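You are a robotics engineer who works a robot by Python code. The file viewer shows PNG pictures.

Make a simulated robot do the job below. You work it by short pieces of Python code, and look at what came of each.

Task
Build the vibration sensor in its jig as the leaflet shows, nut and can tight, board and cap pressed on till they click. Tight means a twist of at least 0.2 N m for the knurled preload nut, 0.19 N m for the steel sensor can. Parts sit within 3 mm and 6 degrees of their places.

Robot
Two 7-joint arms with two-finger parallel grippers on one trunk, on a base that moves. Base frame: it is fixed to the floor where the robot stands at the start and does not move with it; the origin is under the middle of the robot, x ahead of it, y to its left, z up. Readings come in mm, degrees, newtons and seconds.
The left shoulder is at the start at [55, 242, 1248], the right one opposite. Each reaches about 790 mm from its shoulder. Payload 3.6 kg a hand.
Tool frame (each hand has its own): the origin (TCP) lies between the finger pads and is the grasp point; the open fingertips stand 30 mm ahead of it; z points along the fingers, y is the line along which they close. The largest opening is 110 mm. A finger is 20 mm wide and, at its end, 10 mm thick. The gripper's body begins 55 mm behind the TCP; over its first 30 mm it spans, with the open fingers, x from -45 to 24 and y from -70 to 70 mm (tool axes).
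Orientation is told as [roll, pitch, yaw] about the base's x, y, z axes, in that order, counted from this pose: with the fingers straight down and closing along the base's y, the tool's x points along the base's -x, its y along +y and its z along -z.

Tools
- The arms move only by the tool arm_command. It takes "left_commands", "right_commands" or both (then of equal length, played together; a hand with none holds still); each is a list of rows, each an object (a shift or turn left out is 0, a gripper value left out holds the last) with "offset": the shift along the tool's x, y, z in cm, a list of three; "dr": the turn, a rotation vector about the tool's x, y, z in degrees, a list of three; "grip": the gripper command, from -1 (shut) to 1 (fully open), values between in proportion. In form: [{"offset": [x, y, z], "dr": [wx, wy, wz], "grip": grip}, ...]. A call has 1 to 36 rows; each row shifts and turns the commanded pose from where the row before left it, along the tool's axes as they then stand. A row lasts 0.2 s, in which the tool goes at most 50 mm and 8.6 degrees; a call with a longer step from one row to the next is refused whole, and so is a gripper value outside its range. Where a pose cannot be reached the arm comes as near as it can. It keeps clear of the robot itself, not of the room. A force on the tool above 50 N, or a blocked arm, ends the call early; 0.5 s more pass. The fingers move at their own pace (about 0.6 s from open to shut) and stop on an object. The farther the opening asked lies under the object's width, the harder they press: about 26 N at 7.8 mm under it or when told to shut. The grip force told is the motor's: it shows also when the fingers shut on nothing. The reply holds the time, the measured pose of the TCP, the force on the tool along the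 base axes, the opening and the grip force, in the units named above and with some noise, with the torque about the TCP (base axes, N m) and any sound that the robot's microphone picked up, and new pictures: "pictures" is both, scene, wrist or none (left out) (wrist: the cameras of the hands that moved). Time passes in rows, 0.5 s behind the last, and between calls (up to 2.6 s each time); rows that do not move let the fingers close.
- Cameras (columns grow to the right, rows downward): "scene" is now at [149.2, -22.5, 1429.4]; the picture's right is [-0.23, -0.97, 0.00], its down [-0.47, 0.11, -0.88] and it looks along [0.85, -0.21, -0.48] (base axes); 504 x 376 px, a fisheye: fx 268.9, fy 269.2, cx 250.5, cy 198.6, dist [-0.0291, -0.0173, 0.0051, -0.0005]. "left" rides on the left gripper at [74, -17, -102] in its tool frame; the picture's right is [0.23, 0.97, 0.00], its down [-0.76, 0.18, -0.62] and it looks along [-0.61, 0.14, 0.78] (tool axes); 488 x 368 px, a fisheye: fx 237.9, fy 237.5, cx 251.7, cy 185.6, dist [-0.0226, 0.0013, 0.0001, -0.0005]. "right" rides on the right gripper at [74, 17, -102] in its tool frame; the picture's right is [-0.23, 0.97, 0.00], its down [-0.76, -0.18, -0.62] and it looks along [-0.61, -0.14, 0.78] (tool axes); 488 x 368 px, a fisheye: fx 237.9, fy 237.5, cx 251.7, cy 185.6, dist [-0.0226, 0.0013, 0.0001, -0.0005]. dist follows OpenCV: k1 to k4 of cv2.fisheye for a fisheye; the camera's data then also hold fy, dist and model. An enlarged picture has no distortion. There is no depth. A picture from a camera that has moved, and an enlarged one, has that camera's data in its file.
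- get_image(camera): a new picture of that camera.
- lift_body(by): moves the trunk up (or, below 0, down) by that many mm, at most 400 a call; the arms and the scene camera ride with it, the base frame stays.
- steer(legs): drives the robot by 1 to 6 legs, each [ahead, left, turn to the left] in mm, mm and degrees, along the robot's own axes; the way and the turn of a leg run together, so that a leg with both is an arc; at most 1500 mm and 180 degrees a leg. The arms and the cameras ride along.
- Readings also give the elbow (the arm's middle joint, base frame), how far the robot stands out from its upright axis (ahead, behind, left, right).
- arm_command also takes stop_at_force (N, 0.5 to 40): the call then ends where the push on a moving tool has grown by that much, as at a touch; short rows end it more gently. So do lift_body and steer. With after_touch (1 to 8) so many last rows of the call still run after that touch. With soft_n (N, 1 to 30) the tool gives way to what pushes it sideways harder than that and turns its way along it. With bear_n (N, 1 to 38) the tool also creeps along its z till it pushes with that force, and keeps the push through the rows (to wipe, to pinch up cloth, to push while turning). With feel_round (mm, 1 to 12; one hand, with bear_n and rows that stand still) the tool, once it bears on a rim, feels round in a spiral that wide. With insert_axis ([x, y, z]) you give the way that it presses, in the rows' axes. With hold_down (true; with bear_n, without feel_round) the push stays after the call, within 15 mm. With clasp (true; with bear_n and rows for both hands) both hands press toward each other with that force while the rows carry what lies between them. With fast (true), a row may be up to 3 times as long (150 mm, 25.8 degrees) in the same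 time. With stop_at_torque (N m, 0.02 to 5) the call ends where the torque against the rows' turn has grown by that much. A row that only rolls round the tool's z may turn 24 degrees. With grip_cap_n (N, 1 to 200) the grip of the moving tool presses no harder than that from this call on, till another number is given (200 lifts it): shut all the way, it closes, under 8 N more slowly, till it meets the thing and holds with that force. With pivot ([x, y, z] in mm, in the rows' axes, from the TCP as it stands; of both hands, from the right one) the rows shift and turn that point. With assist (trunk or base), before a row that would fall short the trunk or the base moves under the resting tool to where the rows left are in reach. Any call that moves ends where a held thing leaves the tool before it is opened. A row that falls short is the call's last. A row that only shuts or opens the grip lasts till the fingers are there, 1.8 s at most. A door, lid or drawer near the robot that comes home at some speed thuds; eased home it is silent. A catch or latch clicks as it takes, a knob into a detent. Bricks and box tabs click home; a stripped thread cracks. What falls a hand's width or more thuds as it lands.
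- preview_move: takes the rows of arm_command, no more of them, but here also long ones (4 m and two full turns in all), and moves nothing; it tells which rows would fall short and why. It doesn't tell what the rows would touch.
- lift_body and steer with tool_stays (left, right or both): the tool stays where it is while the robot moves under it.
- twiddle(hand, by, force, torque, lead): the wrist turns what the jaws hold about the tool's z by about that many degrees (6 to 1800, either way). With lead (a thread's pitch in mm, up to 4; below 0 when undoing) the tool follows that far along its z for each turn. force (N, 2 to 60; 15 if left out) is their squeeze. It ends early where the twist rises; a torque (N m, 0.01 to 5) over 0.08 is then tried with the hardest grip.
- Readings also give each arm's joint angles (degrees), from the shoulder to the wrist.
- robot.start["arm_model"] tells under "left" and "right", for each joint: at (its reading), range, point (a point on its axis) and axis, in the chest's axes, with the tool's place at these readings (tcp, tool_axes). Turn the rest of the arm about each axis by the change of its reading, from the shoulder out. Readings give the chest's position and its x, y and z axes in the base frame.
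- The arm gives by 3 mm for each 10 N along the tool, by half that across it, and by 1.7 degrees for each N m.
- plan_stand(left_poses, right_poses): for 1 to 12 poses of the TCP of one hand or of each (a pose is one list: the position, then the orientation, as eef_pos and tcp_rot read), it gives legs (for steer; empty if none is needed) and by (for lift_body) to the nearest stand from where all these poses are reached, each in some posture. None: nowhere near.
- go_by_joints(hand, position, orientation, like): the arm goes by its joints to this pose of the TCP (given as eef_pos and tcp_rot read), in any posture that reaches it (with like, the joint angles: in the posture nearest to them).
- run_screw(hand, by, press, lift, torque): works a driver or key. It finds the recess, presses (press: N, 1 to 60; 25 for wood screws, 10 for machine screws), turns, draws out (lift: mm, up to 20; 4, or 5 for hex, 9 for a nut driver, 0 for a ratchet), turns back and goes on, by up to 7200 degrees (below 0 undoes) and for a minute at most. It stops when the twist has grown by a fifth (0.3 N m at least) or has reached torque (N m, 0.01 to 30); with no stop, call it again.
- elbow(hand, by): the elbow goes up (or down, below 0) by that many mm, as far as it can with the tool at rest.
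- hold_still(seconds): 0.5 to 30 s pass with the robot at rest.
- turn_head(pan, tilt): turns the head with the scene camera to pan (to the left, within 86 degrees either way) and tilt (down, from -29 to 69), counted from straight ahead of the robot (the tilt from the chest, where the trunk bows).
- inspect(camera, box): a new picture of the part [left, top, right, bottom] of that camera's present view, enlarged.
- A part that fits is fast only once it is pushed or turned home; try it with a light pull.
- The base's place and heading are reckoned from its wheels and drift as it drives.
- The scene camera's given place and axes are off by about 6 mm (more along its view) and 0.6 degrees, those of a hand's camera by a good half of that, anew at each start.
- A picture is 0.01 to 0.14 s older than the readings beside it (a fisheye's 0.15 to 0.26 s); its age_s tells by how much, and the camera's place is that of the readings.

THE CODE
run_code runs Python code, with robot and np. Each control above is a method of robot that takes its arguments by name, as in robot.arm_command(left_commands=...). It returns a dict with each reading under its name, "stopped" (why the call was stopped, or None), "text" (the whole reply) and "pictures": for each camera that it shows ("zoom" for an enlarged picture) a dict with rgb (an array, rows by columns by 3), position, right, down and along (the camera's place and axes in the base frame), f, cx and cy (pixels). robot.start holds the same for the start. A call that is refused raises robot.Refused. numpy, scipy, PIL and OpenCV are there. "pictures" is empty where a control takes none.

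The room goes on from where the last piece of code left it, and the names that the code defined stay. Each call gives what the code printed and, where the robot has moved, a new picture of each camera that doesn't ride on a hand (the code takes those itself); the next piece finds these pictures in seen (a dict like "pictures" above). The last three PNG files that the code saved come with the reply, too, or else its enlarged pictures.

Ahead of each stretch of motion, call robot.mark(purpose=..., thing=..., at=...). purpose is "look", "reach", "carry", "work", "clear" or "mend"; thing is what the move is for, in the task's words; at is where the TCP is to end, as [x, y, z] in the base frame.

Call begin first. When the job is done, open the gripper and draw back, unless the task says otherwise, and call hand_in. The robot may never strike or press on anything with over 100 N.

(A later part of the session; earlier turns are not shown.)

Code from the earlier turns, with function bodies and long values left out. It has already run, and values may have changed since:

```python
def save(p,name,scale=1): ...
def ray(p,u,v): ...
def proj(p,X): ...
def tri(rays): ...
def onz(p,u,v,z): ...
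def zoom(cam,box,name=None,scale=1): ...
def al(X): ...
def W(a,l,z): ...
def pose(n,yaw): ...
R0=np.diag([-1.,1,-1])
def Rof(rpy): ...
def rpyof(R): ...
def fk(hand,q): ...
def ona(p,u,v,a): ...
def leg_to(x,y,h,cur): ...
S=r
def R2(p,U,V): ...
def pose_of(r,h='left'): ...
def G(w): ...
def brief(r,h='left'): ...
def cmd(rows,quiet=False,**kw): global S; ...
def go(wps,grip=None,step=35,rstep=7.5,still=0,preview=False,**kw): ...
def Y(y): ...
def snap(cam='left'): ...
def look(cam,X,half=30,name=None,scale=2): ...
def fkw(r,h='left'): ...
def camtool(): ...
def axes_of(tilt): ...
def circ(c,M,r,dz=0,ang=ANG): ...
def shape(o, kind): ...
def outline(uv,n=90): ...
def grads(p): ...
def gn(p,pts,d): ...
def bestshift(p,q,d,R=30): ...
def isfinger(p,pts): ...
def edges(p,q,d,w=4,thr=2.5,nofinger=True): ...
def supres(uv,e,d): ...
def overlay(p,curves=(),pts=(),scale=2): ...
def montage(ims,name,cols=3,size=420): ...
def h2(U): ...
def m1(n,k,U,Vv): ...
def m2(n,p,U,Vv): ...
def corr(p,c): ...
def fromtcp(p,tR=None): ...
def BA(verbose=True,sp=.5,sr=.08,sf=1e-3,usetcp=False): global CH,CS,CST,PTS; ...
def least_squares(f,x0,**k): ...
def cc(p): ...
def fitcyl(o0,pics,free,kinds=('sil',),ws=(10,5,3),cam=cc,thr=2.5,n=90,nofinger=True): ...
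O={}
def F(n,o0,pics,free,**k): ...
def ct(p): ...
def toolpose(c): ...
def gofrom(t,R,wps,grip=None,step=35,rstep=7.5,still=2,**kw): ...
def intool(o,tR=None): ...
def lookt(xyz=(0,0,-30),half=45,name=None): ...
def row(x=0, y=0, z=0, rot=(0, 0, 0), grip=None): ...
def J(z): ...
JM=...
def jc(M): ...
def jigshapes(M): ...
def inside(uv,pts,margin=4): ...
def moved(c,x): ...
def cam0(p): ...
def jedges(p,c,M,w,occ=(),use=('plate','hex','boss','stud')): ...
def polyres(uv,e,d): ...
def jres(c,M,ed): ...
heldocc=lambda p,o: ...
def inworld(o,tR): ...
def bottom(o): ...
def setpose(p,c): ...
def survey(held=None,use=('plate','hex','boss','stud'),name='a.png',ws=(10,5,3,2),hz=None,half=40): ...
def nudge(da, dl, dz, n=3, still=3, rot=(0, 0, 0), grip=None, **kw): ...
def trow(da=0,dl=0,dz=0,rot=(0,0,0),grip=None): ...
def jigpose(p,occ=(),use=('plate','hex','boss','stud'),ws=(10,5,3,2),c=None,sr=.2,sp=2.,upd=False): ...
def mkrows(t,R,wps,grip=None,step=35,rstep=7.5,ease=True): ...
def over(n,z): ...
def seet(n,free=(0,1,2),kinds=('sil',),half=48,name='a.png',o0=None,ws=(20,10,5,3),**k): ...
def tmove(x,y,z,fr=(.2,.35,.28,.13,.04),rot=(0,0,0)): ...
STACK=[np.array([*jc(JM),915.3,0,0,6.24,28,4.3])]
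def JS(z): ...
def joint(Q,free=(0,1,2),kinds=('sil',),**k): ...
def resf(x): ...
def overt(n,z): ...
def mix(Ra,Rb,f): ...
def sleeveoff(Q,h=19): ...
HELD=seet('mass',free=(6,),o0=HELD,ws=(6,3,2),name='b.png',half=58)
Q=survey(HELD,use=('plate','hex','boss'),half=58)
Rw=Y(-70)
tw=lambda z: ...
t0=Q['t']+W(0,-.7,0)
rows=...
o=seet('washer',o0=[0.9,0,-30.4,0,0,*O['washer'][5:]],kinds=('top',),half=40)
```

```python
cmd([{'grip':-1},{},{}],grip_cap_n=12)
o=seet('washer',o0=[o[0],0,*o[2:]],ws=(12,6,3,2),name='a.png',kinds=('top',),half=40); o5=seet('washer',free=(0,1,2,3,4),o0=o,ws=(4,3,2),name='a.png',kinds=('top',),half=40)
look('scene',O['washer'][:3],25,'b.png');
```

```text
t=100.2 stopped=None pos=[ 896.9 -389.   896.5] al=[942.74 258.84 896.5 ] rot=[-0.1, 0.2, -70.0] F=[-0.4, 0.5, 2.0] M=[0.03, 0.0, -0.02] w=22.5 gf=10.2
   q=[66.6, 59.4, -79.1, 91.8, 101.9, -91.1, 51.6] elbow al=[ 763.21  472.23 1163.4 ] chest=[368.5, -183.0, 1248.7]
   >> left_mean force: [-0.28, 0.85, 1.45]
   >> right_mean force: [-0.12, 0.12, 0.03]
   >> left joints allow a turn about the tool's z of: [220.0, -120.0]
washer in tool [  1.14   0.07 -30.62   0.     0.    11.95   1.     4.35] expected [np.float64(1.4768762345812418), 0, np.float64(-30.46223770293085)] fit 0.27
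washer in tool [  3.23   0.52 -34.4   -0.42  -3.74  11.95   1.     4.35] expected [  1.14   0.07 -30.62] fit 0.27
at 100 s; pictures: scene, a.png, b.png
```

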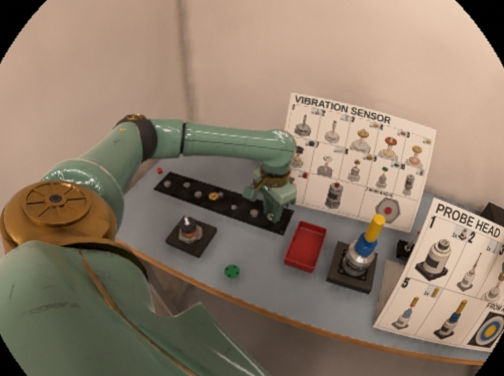

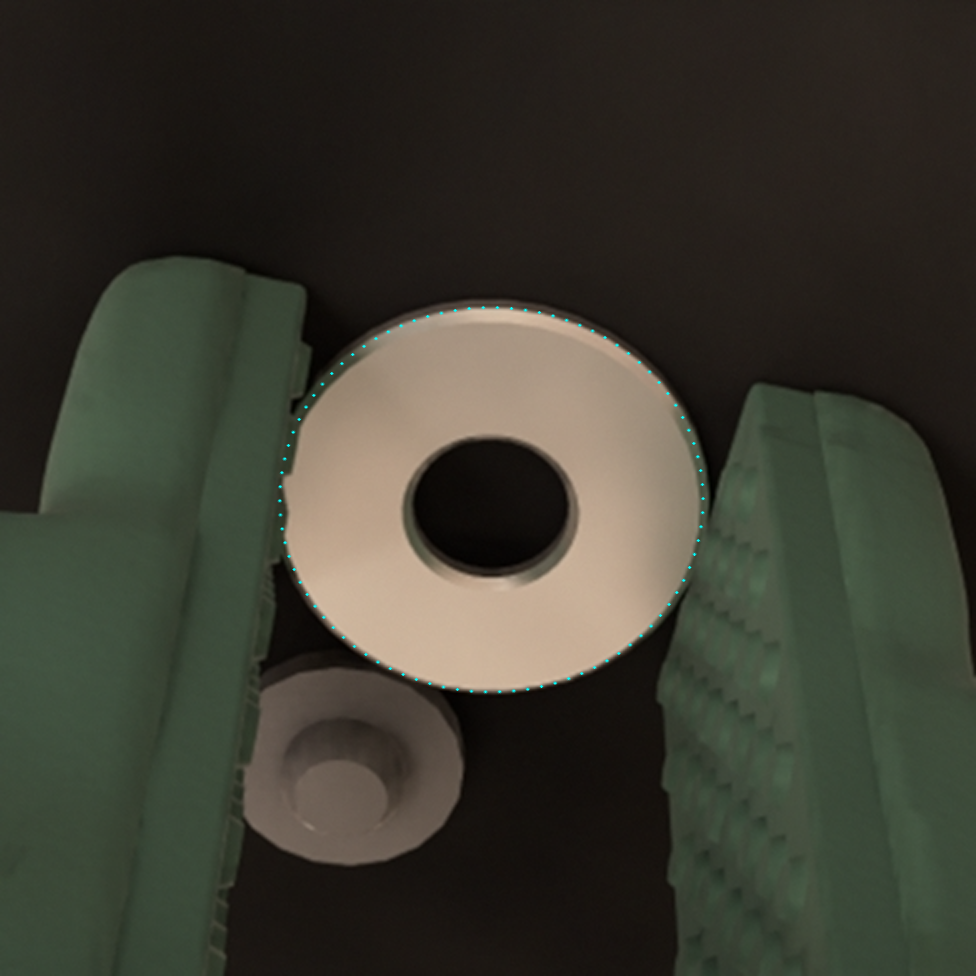

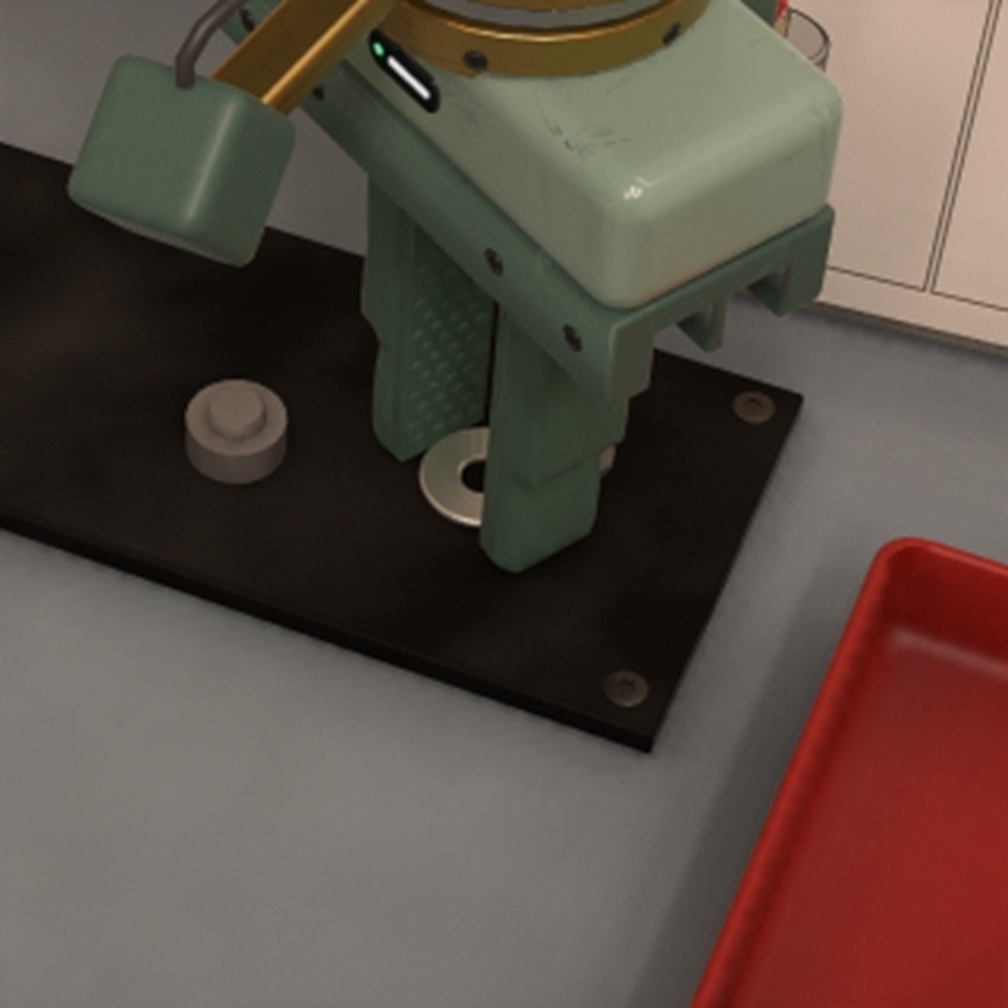

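```python
HELD=o.copy(); t,R=pose_of(S); tv=(O['washer'][:3]-R@R0@HELD[:3]+t)/2
robot.mark(purpose='carry',thing='washer',at=J(950).tolist())
rows=[row(-0.2,0,2.5),row(-0.3,0,6)]+mkrows(tv+R@R0@[-0.5,0,8.5],R,[(tv+[0,0,24],R),(W(915,290,958),Y(-62)),(W(850,362,982),Y(-46)),(JS(980)-W(*o[:2],0),Y(-39))],step=28)+[{},{},{}]
cmd(rows)
o=seet('washer',o0=HELD,ws=(8,4,3,2),name='b.png',kinds=('top',),half=32); o5=seet('washer',free=(0,1,3,4),o0=o,ws=(4,3,2),name='b.png',kinds=('top',),half=32)
Q=survey(HELD,use=('plate','hex','boss'),half=40); joint(Q); joint(Q,(0,1,2,3,4));
```

```text
t=103.6 stopped=None pos=[ 883.9 -171.6  976.4] al=[796.38 420.12 976.4 ] rot=[-0.2, 0.1, -39.4] F=[0.4, -0.2, 0.2] M=[-0.01, -0.01, 0.0] w=22.5 gf=10.0
   q=[64.9, 104.2, -81.3, 128.4, 105.7, -81.4, 72.0] elbow al=[ 598.7   603.91 1274.6 ] chest=[368.7, -183.1, 1248.7]
   >> left_mean force: [-0.08, 0.18, -0.39]
   >> right_mean force: [-0.2, 0.32, -0.03]
   >> left joints allow a turn about the tool's z of: [240.0, -100.0]
washer in tool [  2.06   0.32 -32.44   0.     0.    11.95   1.     4.35] expected [  1.14   0.07 -30.62] fit 0.32
washer in tool [  2.06   0.31 -32.44   0.13  -0.13  11.95   1.     4.35] expected [  2.06   0.32 -32.44] fit 0.29
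   left base in pocket [-0.71  0.42] 0.08 cam corr [-0.6  -1.12  1.08] [0.03 0.02 0.09]
tool by hand camera [795.82 418.98 977.48] [ -0.19   0.13 -39.31] minus reading [-0.56 -1.14  1.08] fit 0.23
   scene base in pocket [-0.56  0.35] 0.15 cam corr [-1.32 -0.37  0.93] [0.06 0.09 0.02]
held bottom minus stud tip [-1.51  0.92  6.17] tilt [-0.06  0.22]
two cameras: bottom minus stud tip [-0.9   1.06  4.88] tilt [-0.06  0.22] 0.54 in tool [  1.75   0.22 -31.91   0.    -0.  ]
two cameras: bottom minus stud tip [-1.03  1.14  5.61] tilt [2.21 2.46] 0.32 in tool [  1.67   0.29 -31.18   0.34   3.17]
at 104 s; pictures: scene, b.png, a.png
```

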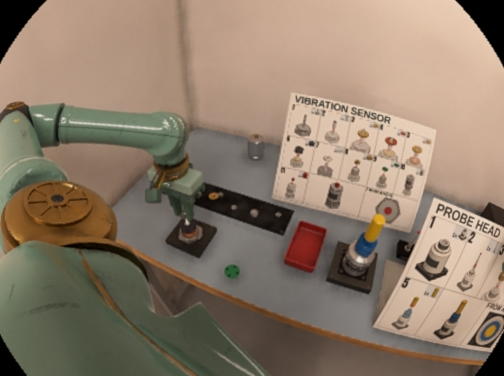

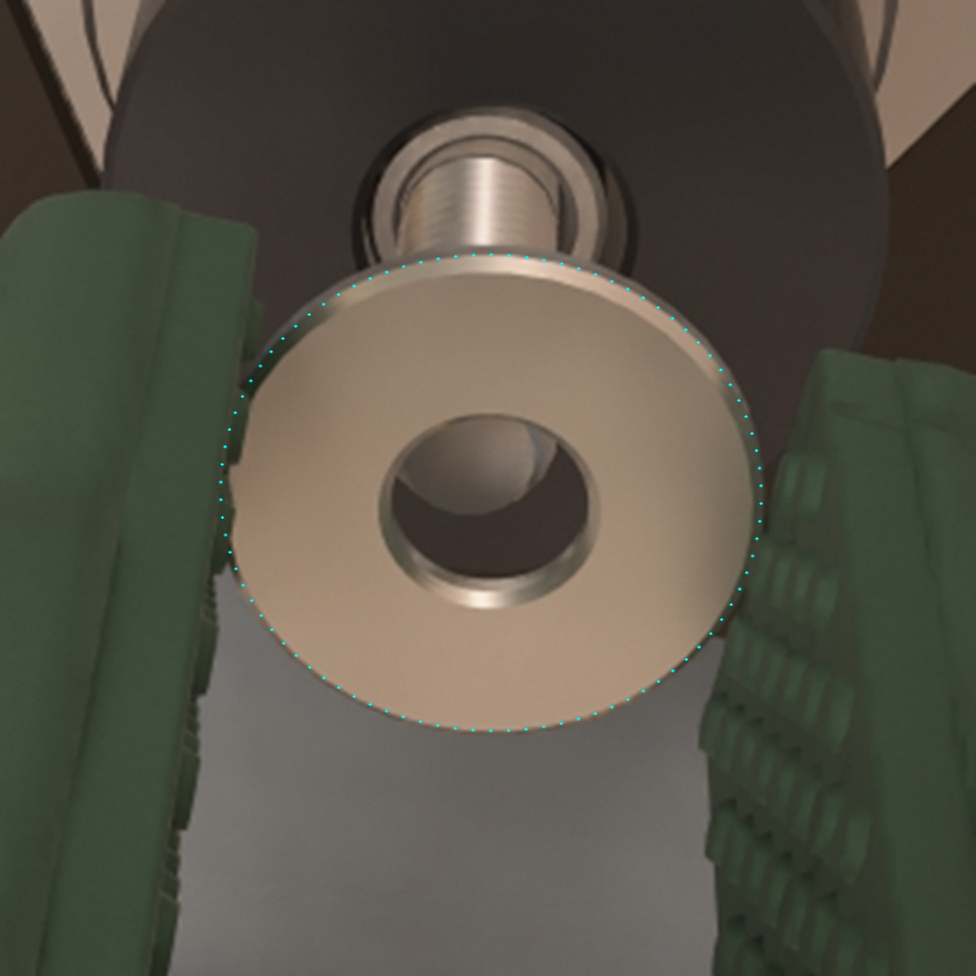

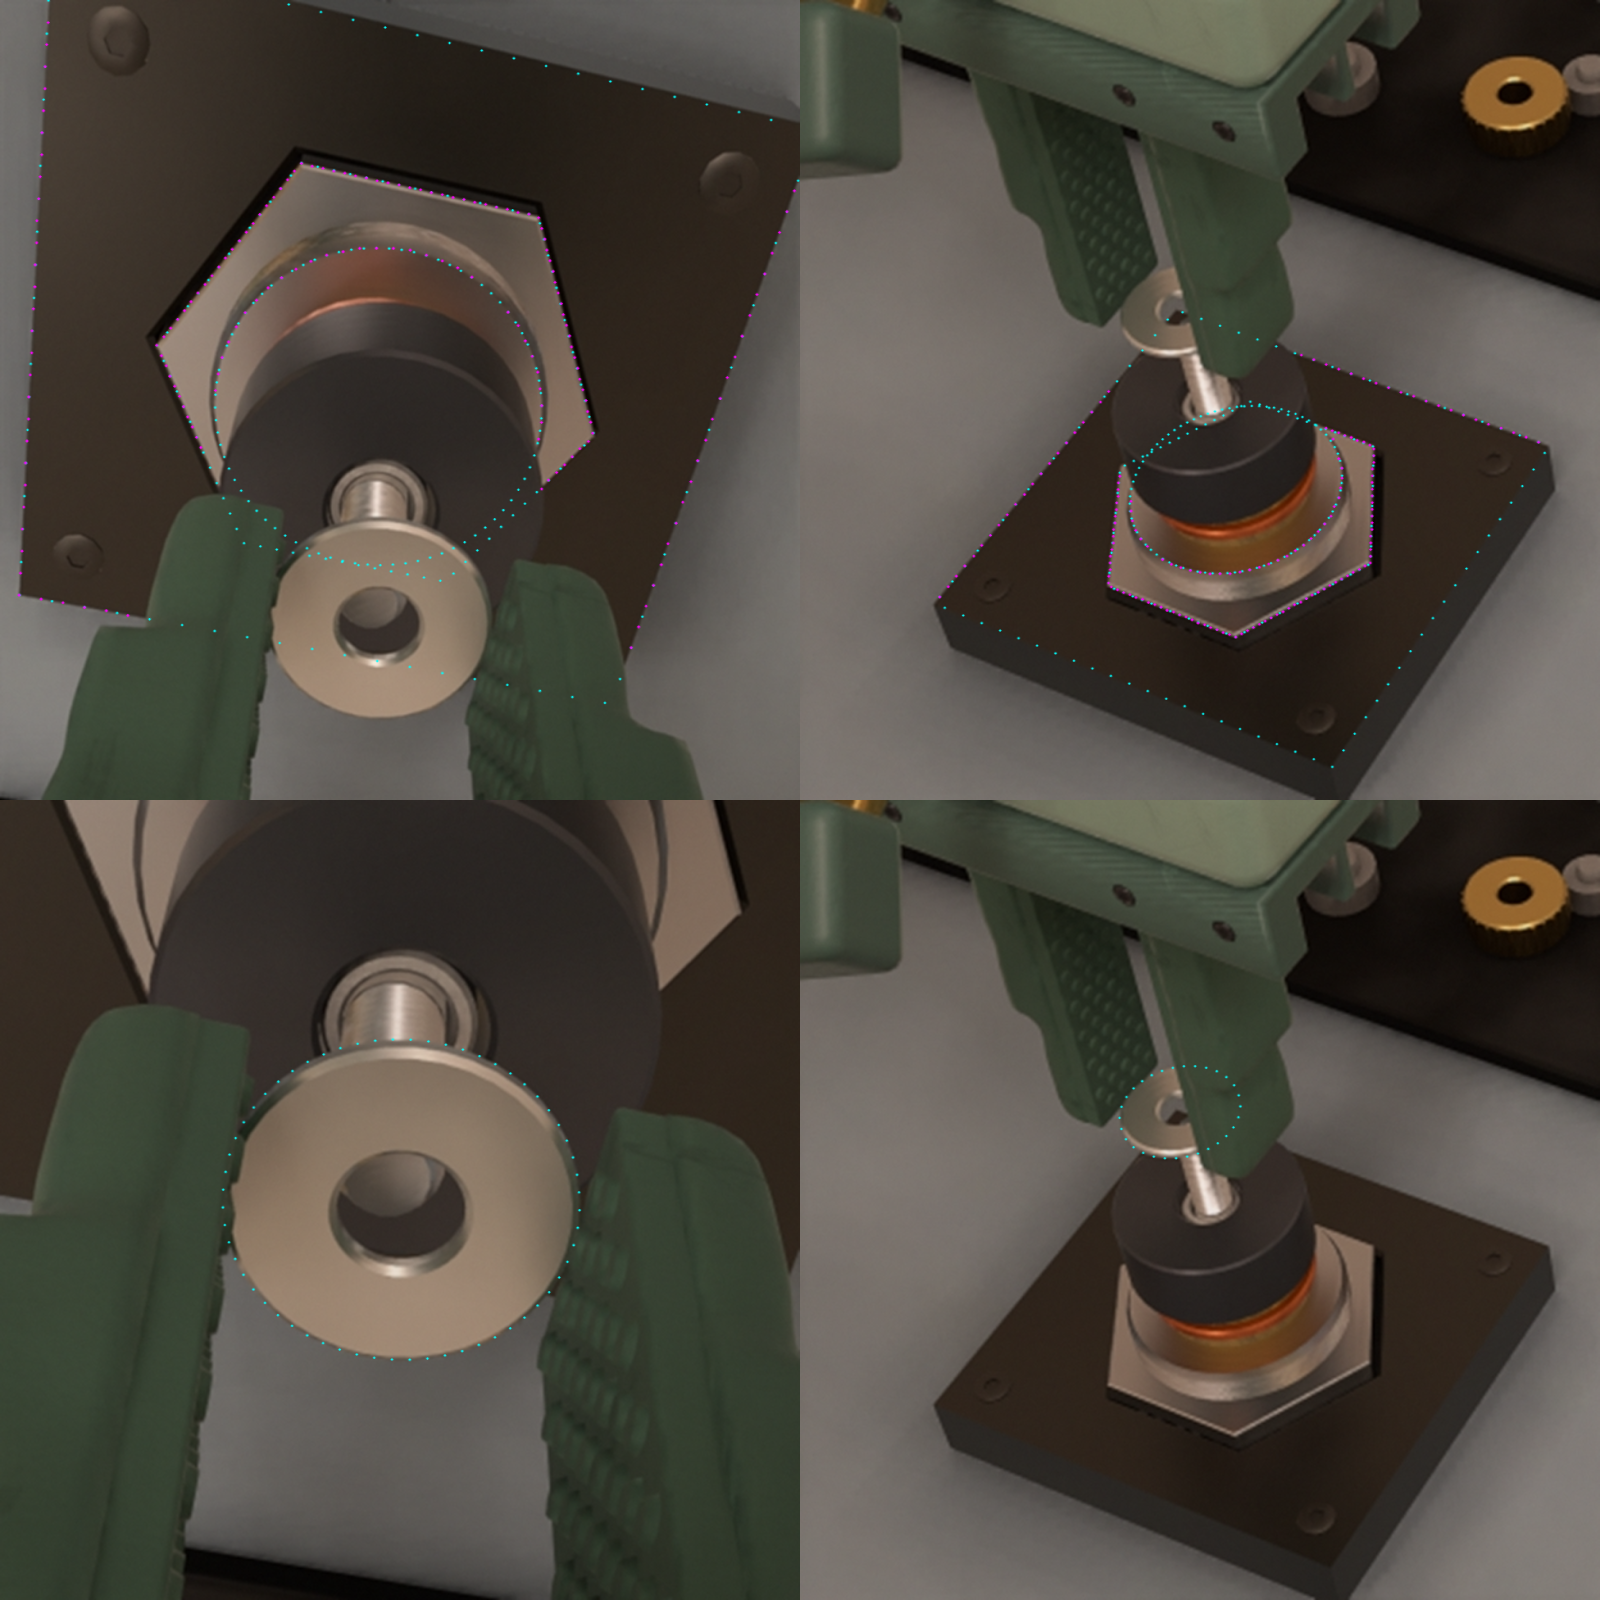

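```python
ow_=np.array([1.3,0.13,-30.6,0,2.5,12.0,1.0,4.35])
ow_=seet('washer',free=(0,1,4),o0=ow_,ws=(4,3,2),name='b.png',kinds=('top',),half=30)
HELD=ow_.copy(); off=al(bottom(inworld(HELD,(Q['t'],Q['R'])))-JS(JM['sz'])); print(off)
cmd([trow(0.3,-0.4,-1.2),trow(0.1,-0.2,-1.2),trow(0,0,-0.8),{},{},{}])
Q=survey(HELD,use=('plate','hex','boss'),half=36); off=al(bottom(Q['ow'])-JS(JM['sz']))
```

```text
washer in tool [  1.08   0.11 -30.6    0.     1.83  12.     1.     4.35] expected [  1.3    0.13 -30.6 ] fit 0.32
[-1.59  0.96  6.19]
t=104.9 stopped=None pos=[ 882.7 -173.8  974.9] al=[796.83 417.65 974.9 ] rot=[-0.2, 0.1, -39.4] F=[0.1, -0.3, -0.2] M=[0.0, 0.02, 0.02] w=22.5 gf=9.9
   q=[64.7, 103.6, -81.5, 128.1, 105.2, -81.1, 72.1] elbow al=[ 602.59  603.06 1271.7 ] chest=[368.6, -183.0, 1248.7]
   >> left_mean force: [-0.02, -0.06, -0.27]
   >> right_mean force: [0.13, 0.03, 0.08]
   >> left joints allow a turn about the tool's z of: [240.0, -100.0]
   left base in pocket [-0.77  0.41] 0.06 cam corr [ 0.47  0.01 -0.64] [0.04 0.03 0.1 ]
tool by hand camera [797.36 417.64 974.26] [ -0.19   0.15 -39.3 ] minus reading [ 0.53 -0.01 -0.64] fit 0.22
   scene base in pocket [-0.57  0.38] 0.19 cam corr [-1.17 -0.22  0.68] [0.04 0.1  0.01]
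held bottom minus stud tip [-0.   -0.37  2.97] tilt [1.1  1.65]
at 105 s; pictures: scene, b.png, a.png
```

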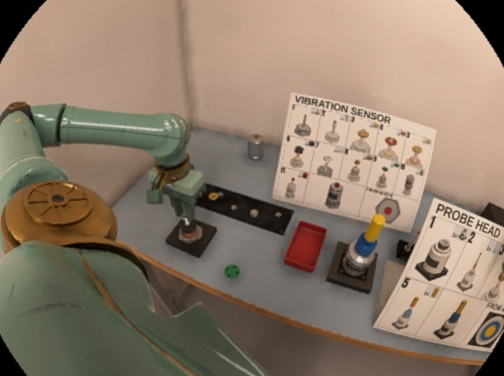

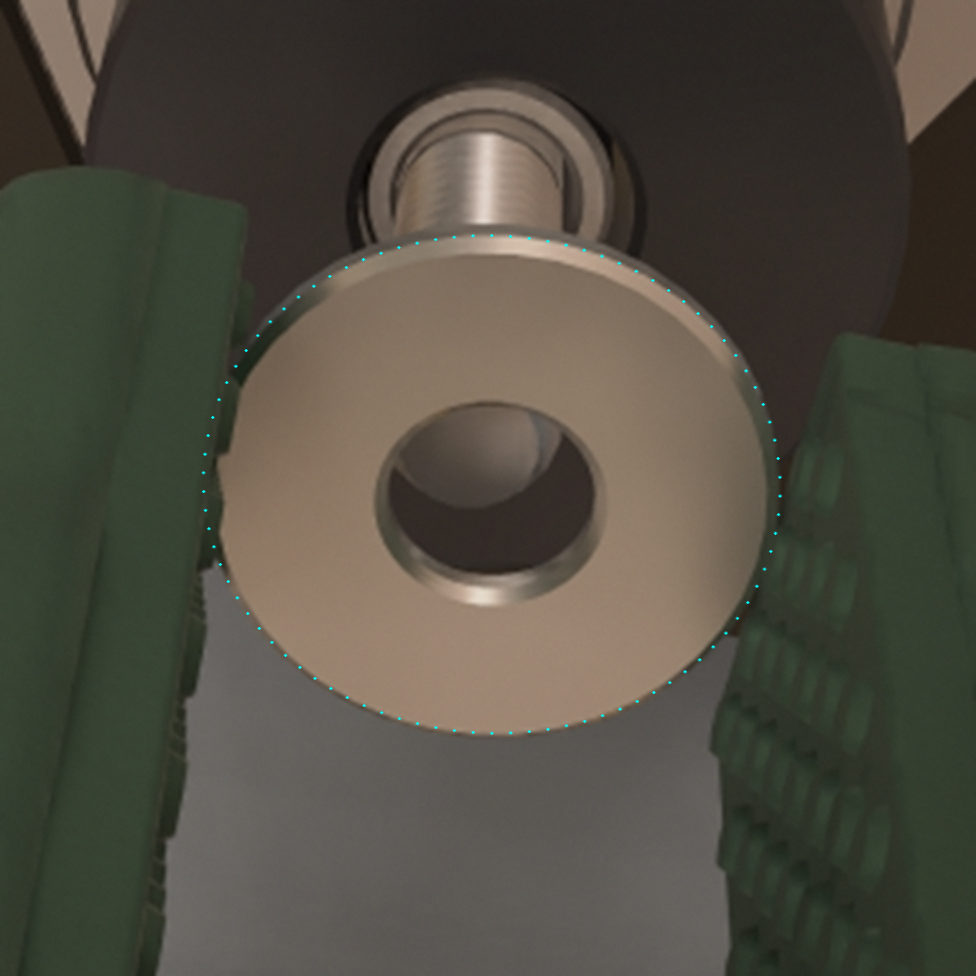

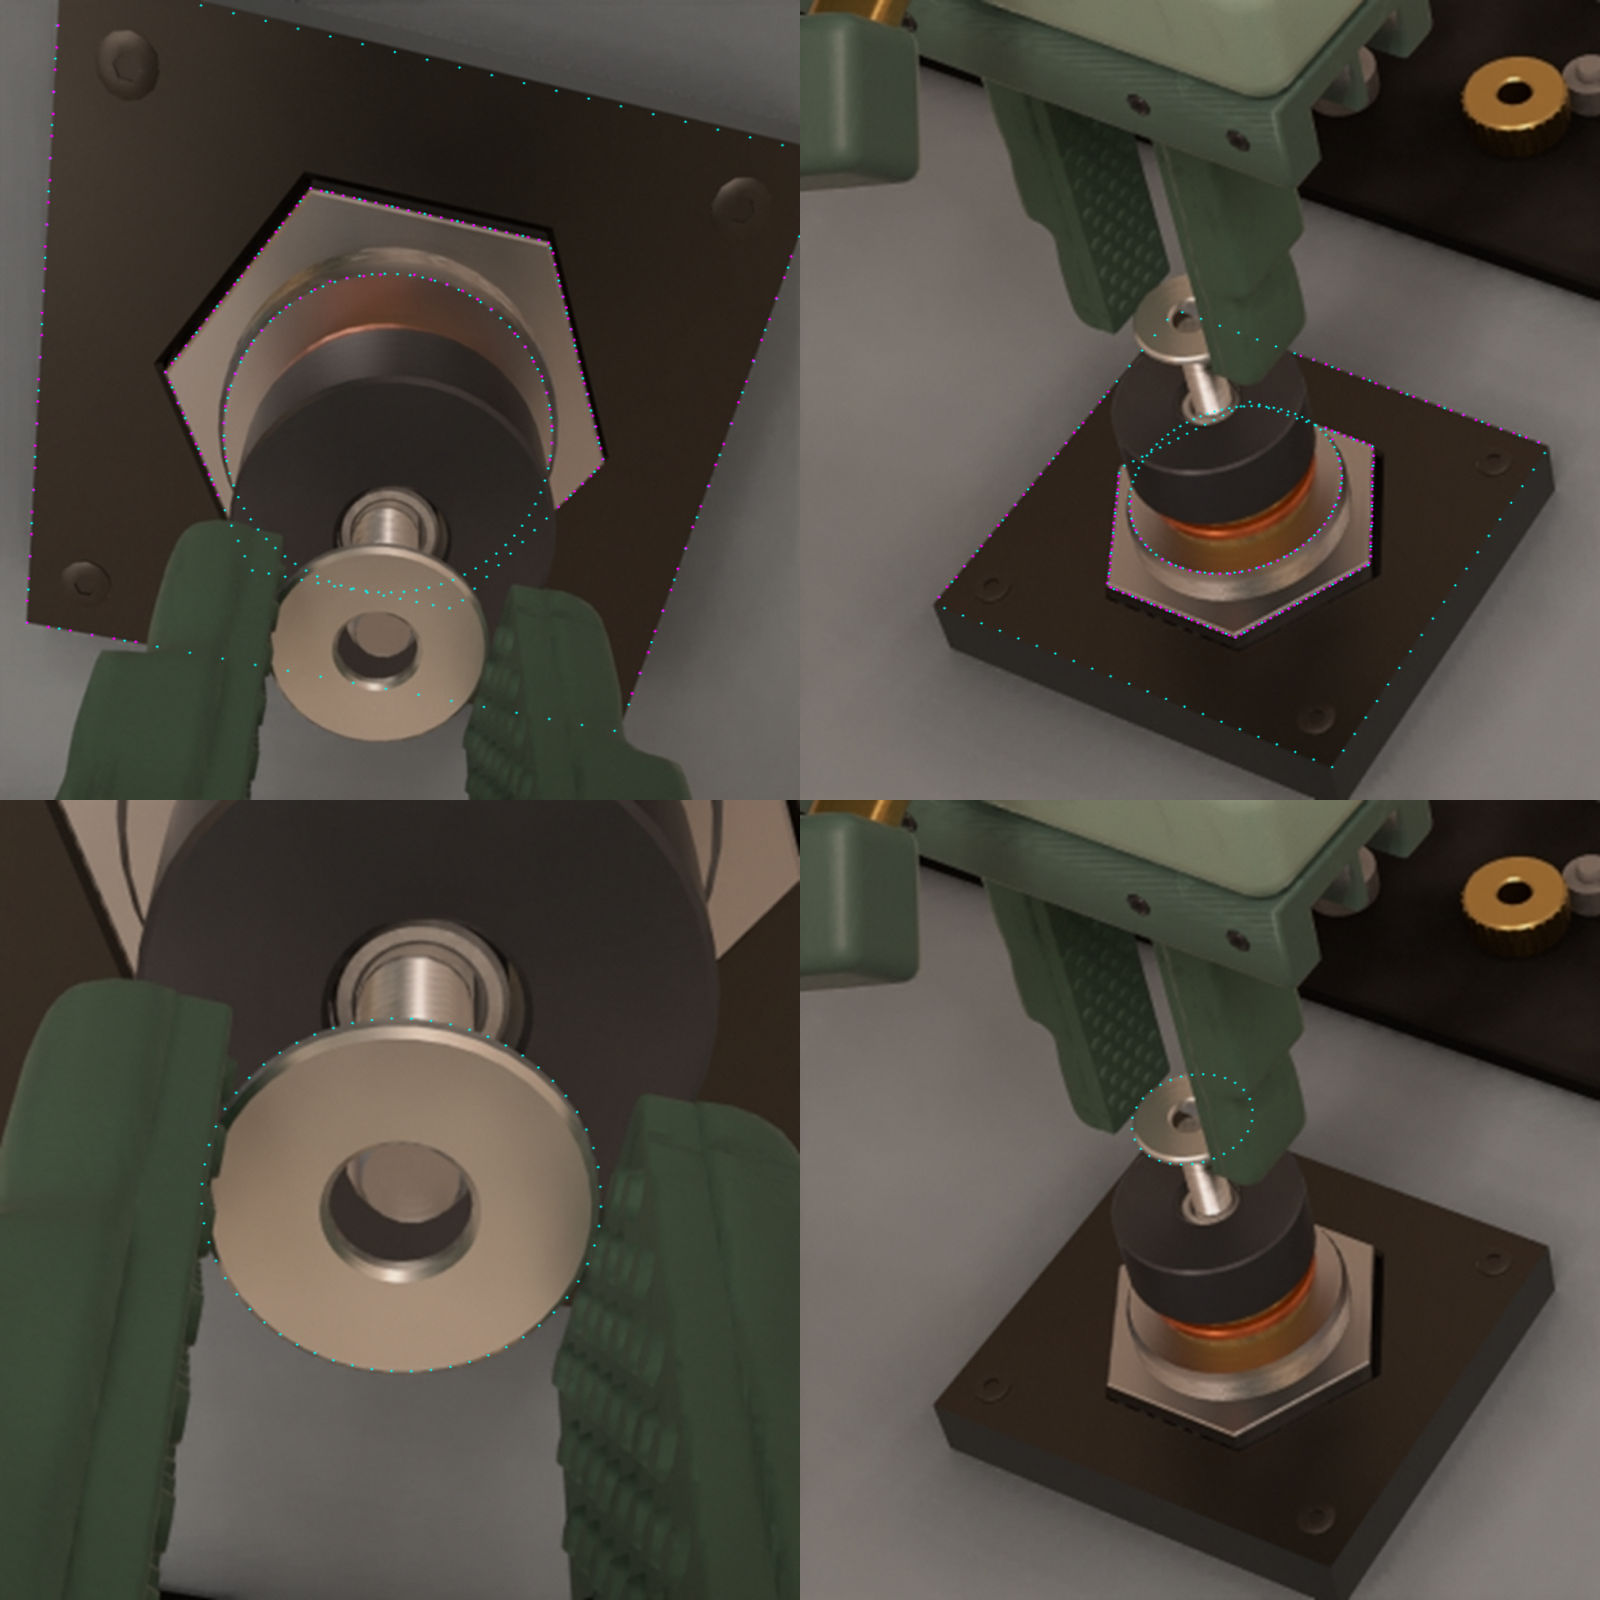

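```python
cmd([trow(-0.25,0.45,-0.8)]+[trow(0,0,-0.8)]*8+[{},{}],stop_at_force=2.2)
Q=survey(HELD,use=('plate','hex','boss'),half=36); off=al(bottom(Q['ow'])-JS(JM['sz']))
```

```text
t=107.3 stopped=None pos=[ 883.6 -174.2  968.7] al=[797.78 417.91 968.7 ] rot=[-0.2, 0.1, -39.4] F=[0.7, 0.1, 0.0] M=[0.0, 0.02, -0.04] w=22.5 gf=10.3
   q=[64.2, 103.3, -82.2, 127.6, 104.1, -79.9, 71.7] elbow al=[ 606.    602.33 1271.3 ] chest=[368.6, -183.0, 1248.7]
   >> left_mean force: [-0.02, 0.07, -0.28]
   >> right_mean force: [0.01, -0.05, 0.13]
   >> left joints allow a turn about the tool's z of: [240.0, -100.0]
   left base in pocket [-0.71  0.41] 0.08 cam corr [-0.25  0.55  0.4 ] [0.07 0.02 0.09]
tool by hand camera [797.59 418.41 969.11] [ -0.16   0.16 -39.31] minus reading [-0.19  0.5   0.41] fit 0.22
   scene base in pocket [-0.55  0.42] 0.14 cam corr [-1.05 -0.1   0.51] [0.02 0.1  0.01]
held bottom minus stud tip [ 0.17  0.41 -2.18] tilt [1.13 1.63]
at 107 s; pictures: scene, a.png
```

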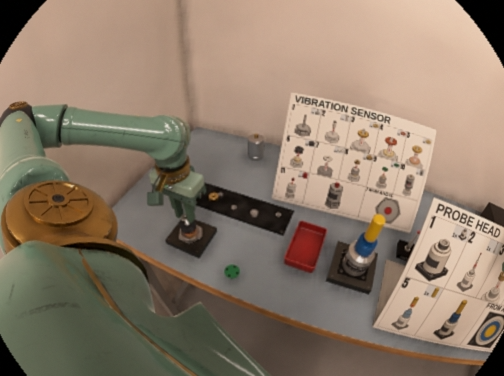

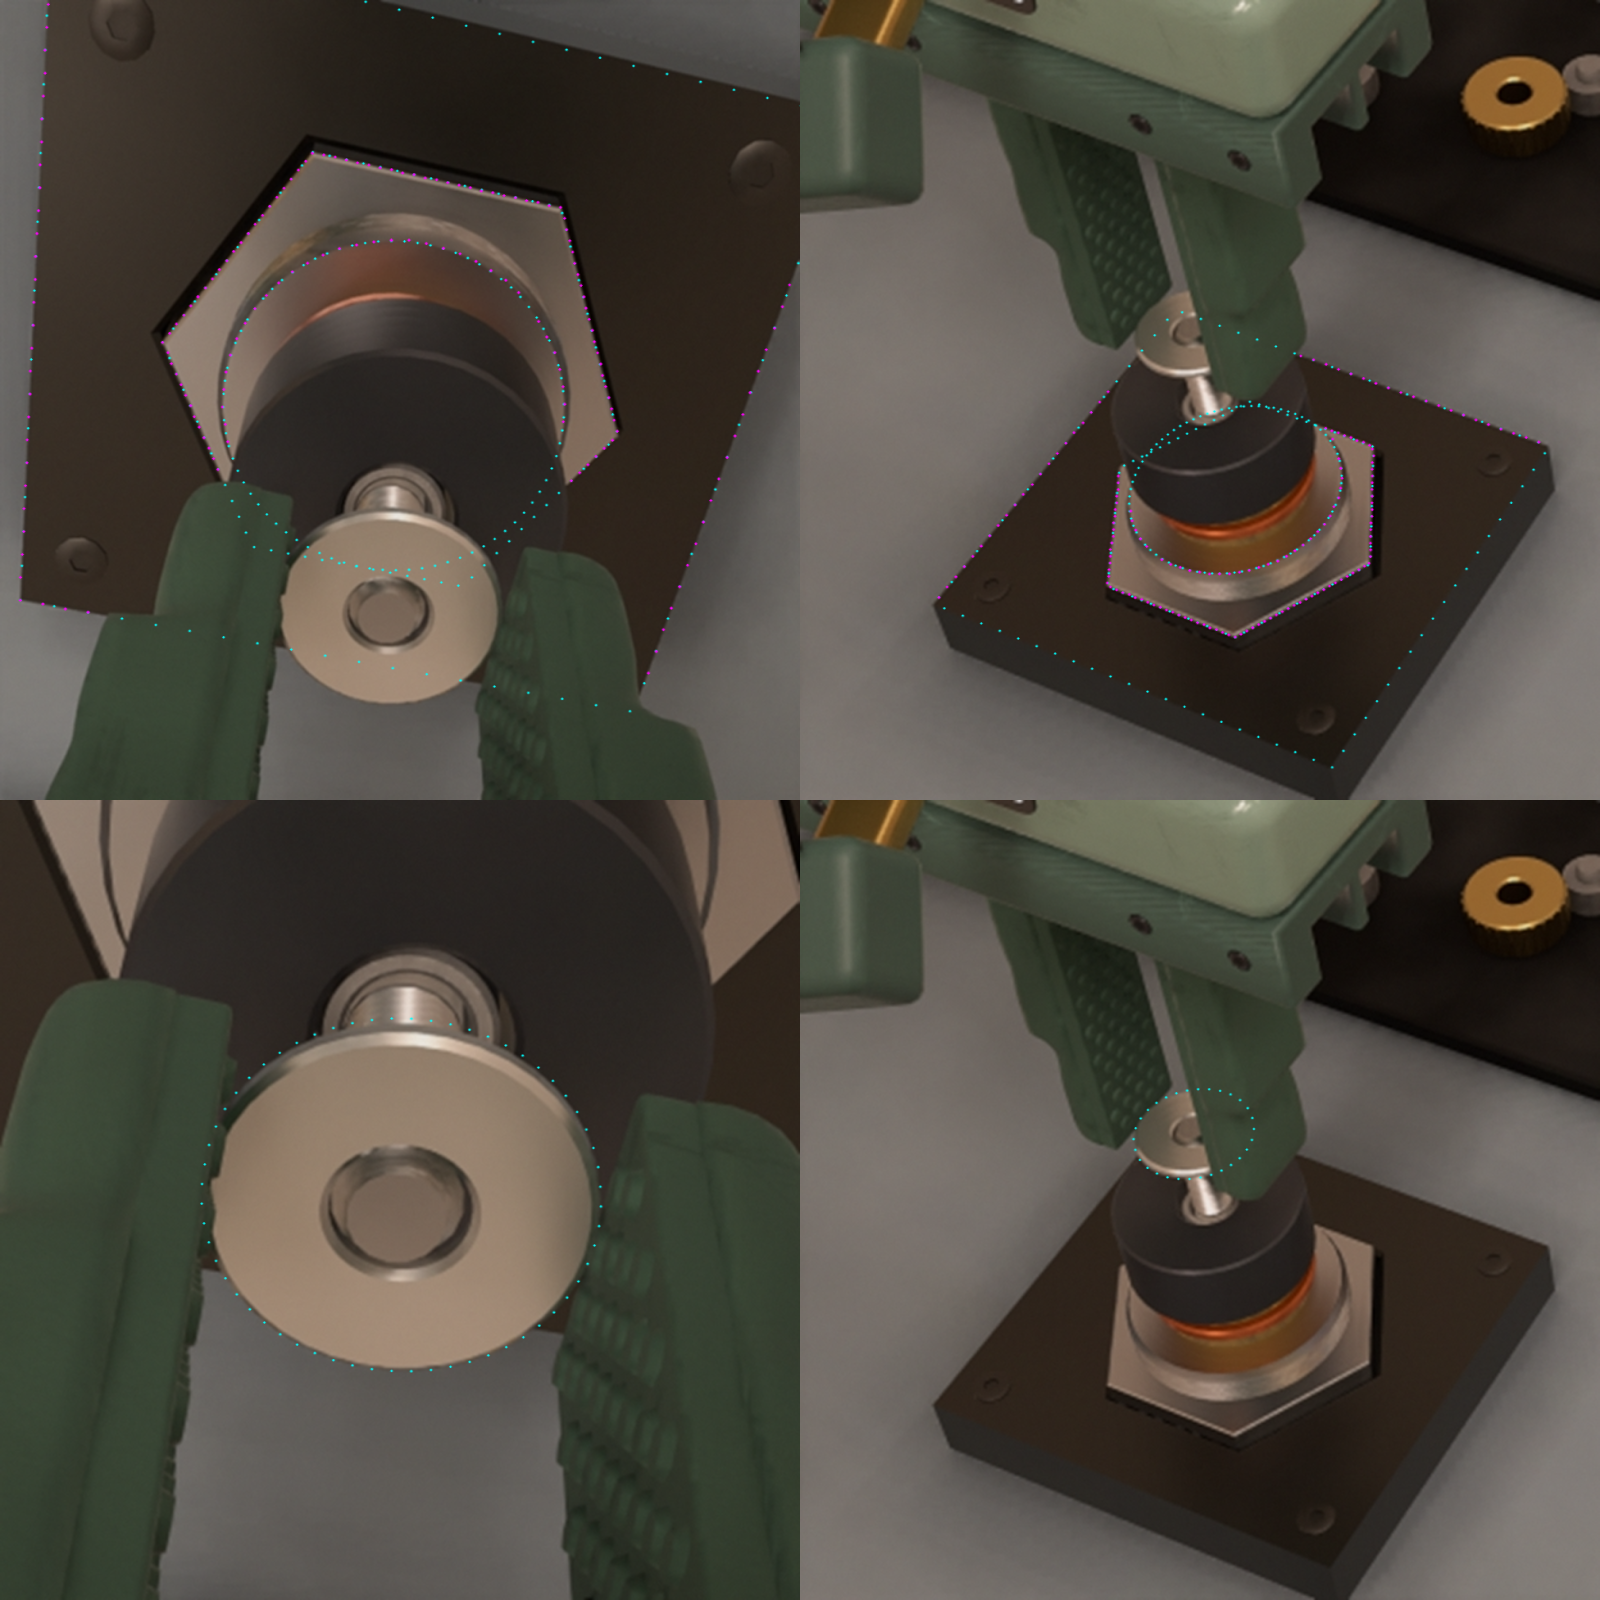

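```python
cmd([trow(-0.2,-0.25,-0.8),trow(0,0,-1.2),trow(0,0,-2)]+[trow(0,-0.05,-3)]*4+[trow(0,0,-2),trow(0,0,-1.2)]+[trow(0,0,-0.8)]*6+[{},{}],stop_at_force=2.5)
Q=survey(HELD,use=('plate','hex','boss'),half=40); off=al(bottom(Q['ow'])-JS(JM['sz']))
```

```text
t=110.2 stopped=stopped in row 12 (left hand): the force on the tool changed by as much as was asked; the commanded pose now lies on the row's line, as far along as the tool got pos=[ 884.2 -171.8  950.6] al=[796.74 420.15 950.6 ] rot=[-0.1, 0.1, -39.4] F=[-1.2, 0.2, 1.4] M=[0.05, 0.0, -0.02] w=22.5 gf=9.7
   q=[62.6, 101.6, -84.3, 126.4, 100.4, -76.5, 71.6] elbow al=[ 610.82  601.59 1267.5 ] chest=[368.4, -183.0, 1248.7]
   >> left joints allow a turn about the tool's z of: [240.0, -100.0]
   >> stopped in row 12 (left hand): the force on the tool changed by as much as was asked; the commanded pose now lies on the row's line, as far along as the tool got
   left base in pocket [-0.75  0.39] 0.01 cam corr [ 0.57 -2.42 -0.6 ] [0.05 0.04 0.1 ]
tool by hand camera [797.36 417.72 950.  ] [ -0.09   0.16 -39.3 ] minus reading [ 0.62 -2.43 -0.6 ] fit 0.22
   scene base in pocket [-0.55  0.34] 0.08 cam corr [-1.1  -0.29  0.67] [ 0.08  0.1  -0.  ]
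held bottom minus stud tip [ -0.02  -0.22 -21.29] tilt [1.19 1.59]
at 110 s; pictures: scene, a.png
```

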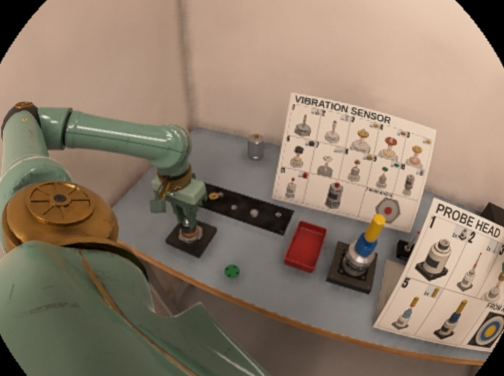

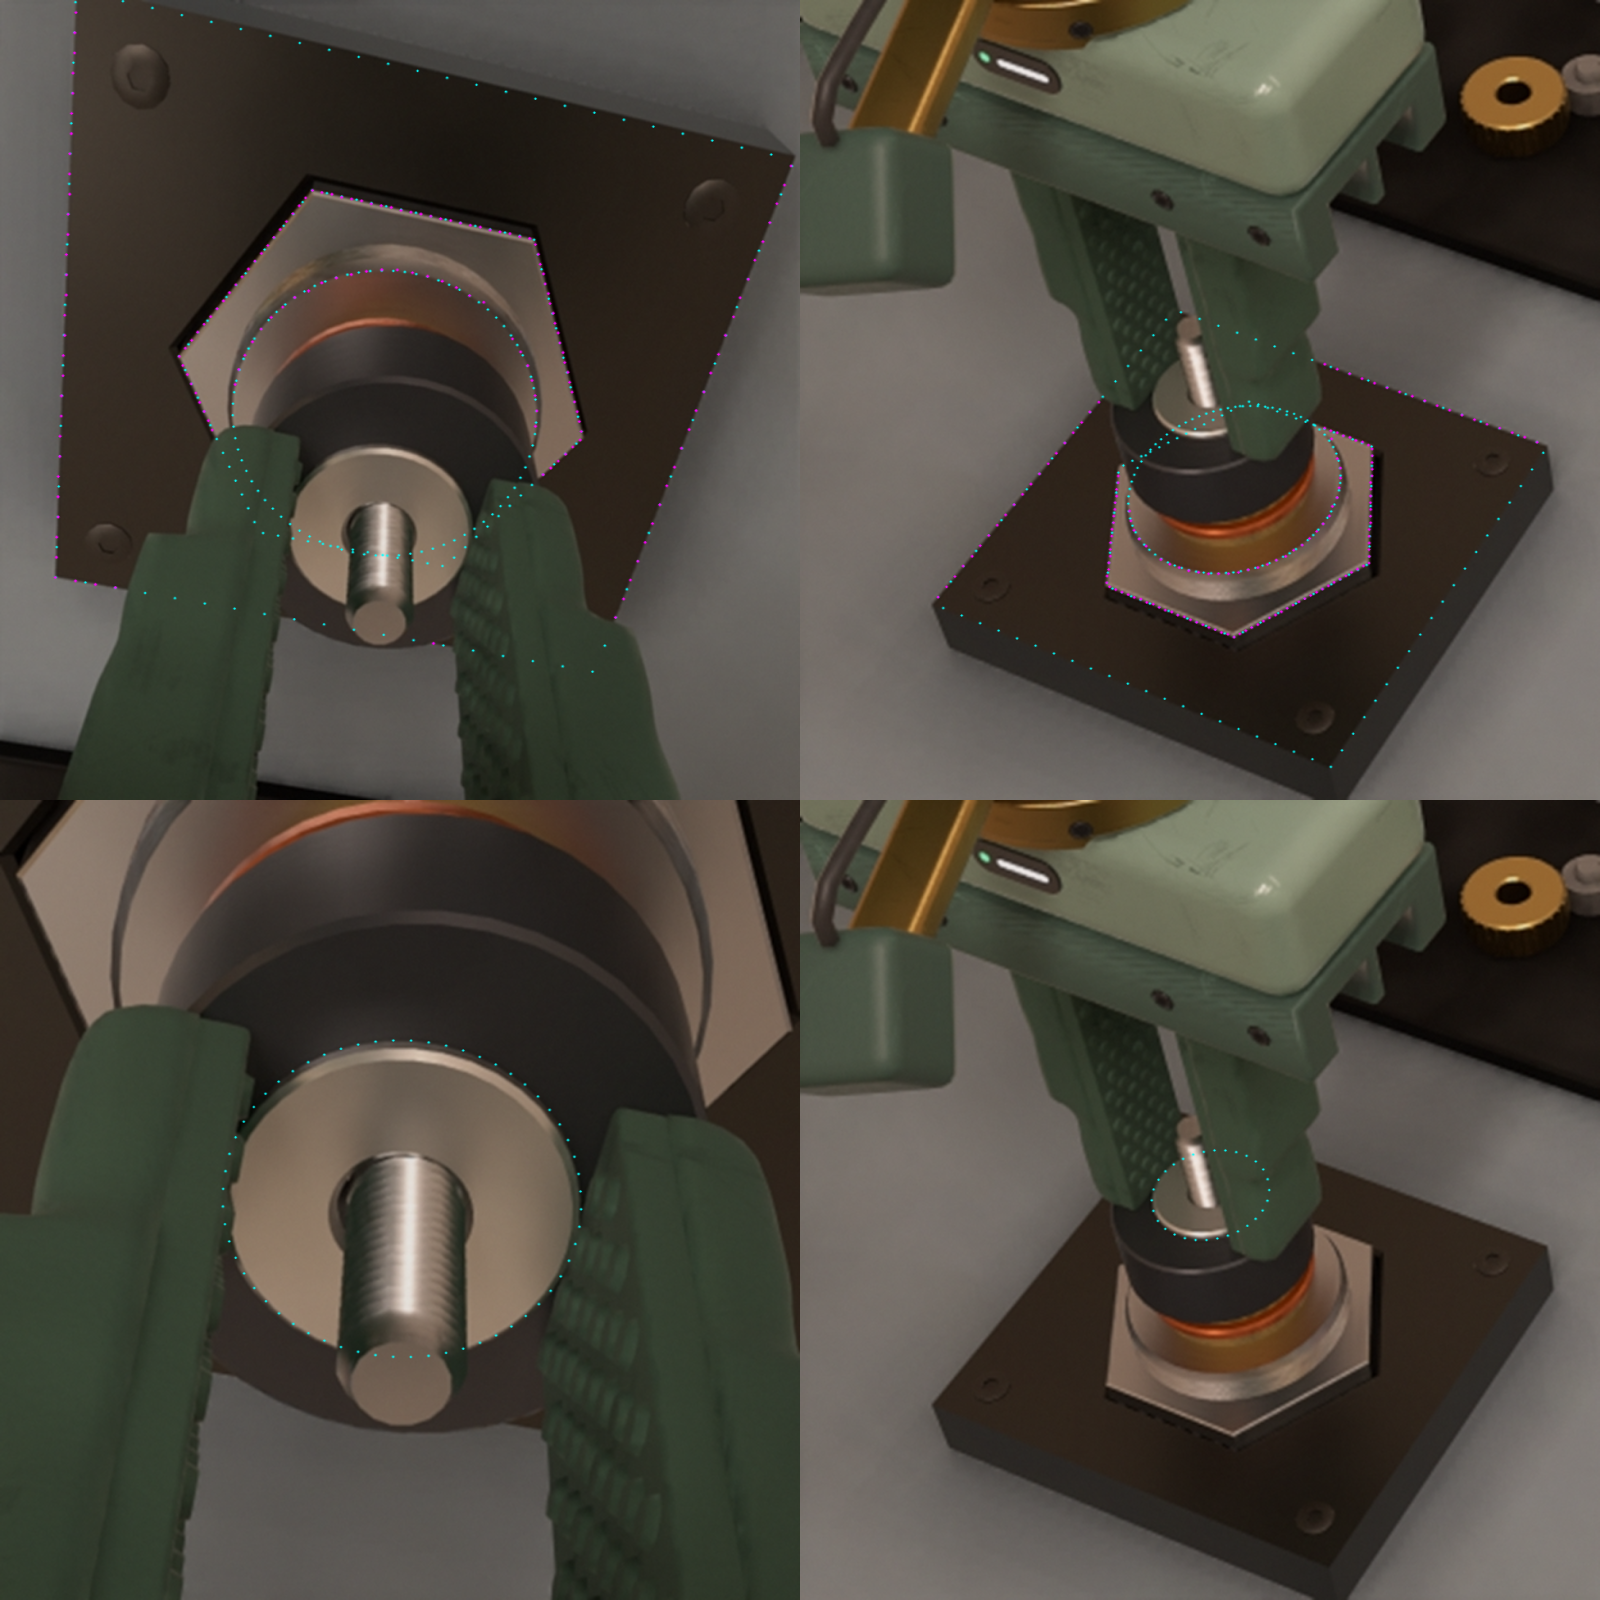

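```python
STACK.append(np.array([*jc(JM),919.0,0,0,12,1,4.35]))
robot.mark(purpose='clear',thing='washer',at=Q['t'].tolist())
cmd([trow(0,0,0.6,grip=G(40)),{'grip':G(40)}],quiet=True)
Rn=Y(-60); tn=lambda z: np.r_[O['nut'][:2],z]-Rn@R0@np.array([0.93,0.13,0])
robot.mark(purpose='reach',thing='knurled preload nut',at=tn(897).tolist())
gofrom(Q['t']+[0,0,.6],pose_of(S)[1],[(W(803,418,956),Y(-39)),(W(832,421,958),Y(-44)),(W(915,429,930),Y(-58)),(tn(914),Rn)],step=30,still=3)
O['nut'][6]=10
o=seet('nut',kinds=('top','hole'),half=42); zs=look('scene',J(915),25,'b.png')
```

```text
t=113.4 stopped=None pos=[1002.4 -253.   911.7] al=[939.74 430.94 911.7 ] rot=[-0.1, -0.1, -59.9] F=[-0.2, -1.3, 0.0] M=[-0.02, -0.01, -0.03] w=39.7 gf=0.1
   q=[62.7, 80.6, -78.6, 90.2, 107.7, -81.3, 35.3] elbow al=[ 695.96  555.08 1208.6 ] chest=[368.7, -183.2, 1248.6]
   >> left_mean force: [0.2, 0.28, -0.12]
   >> right_mean force: [0.13, -0.02, 0.08]
   >> left joints allow a turn about the tool's z of: [200.0, -130.0]
nut in tool [  2.35   0.43 -38.26   0.1    0.1   13.06  10.     4.36] expected [ -0.01   0.62 -37.31] fit 0.64
at 113 s; pictures: scene, a.png, b.png
```

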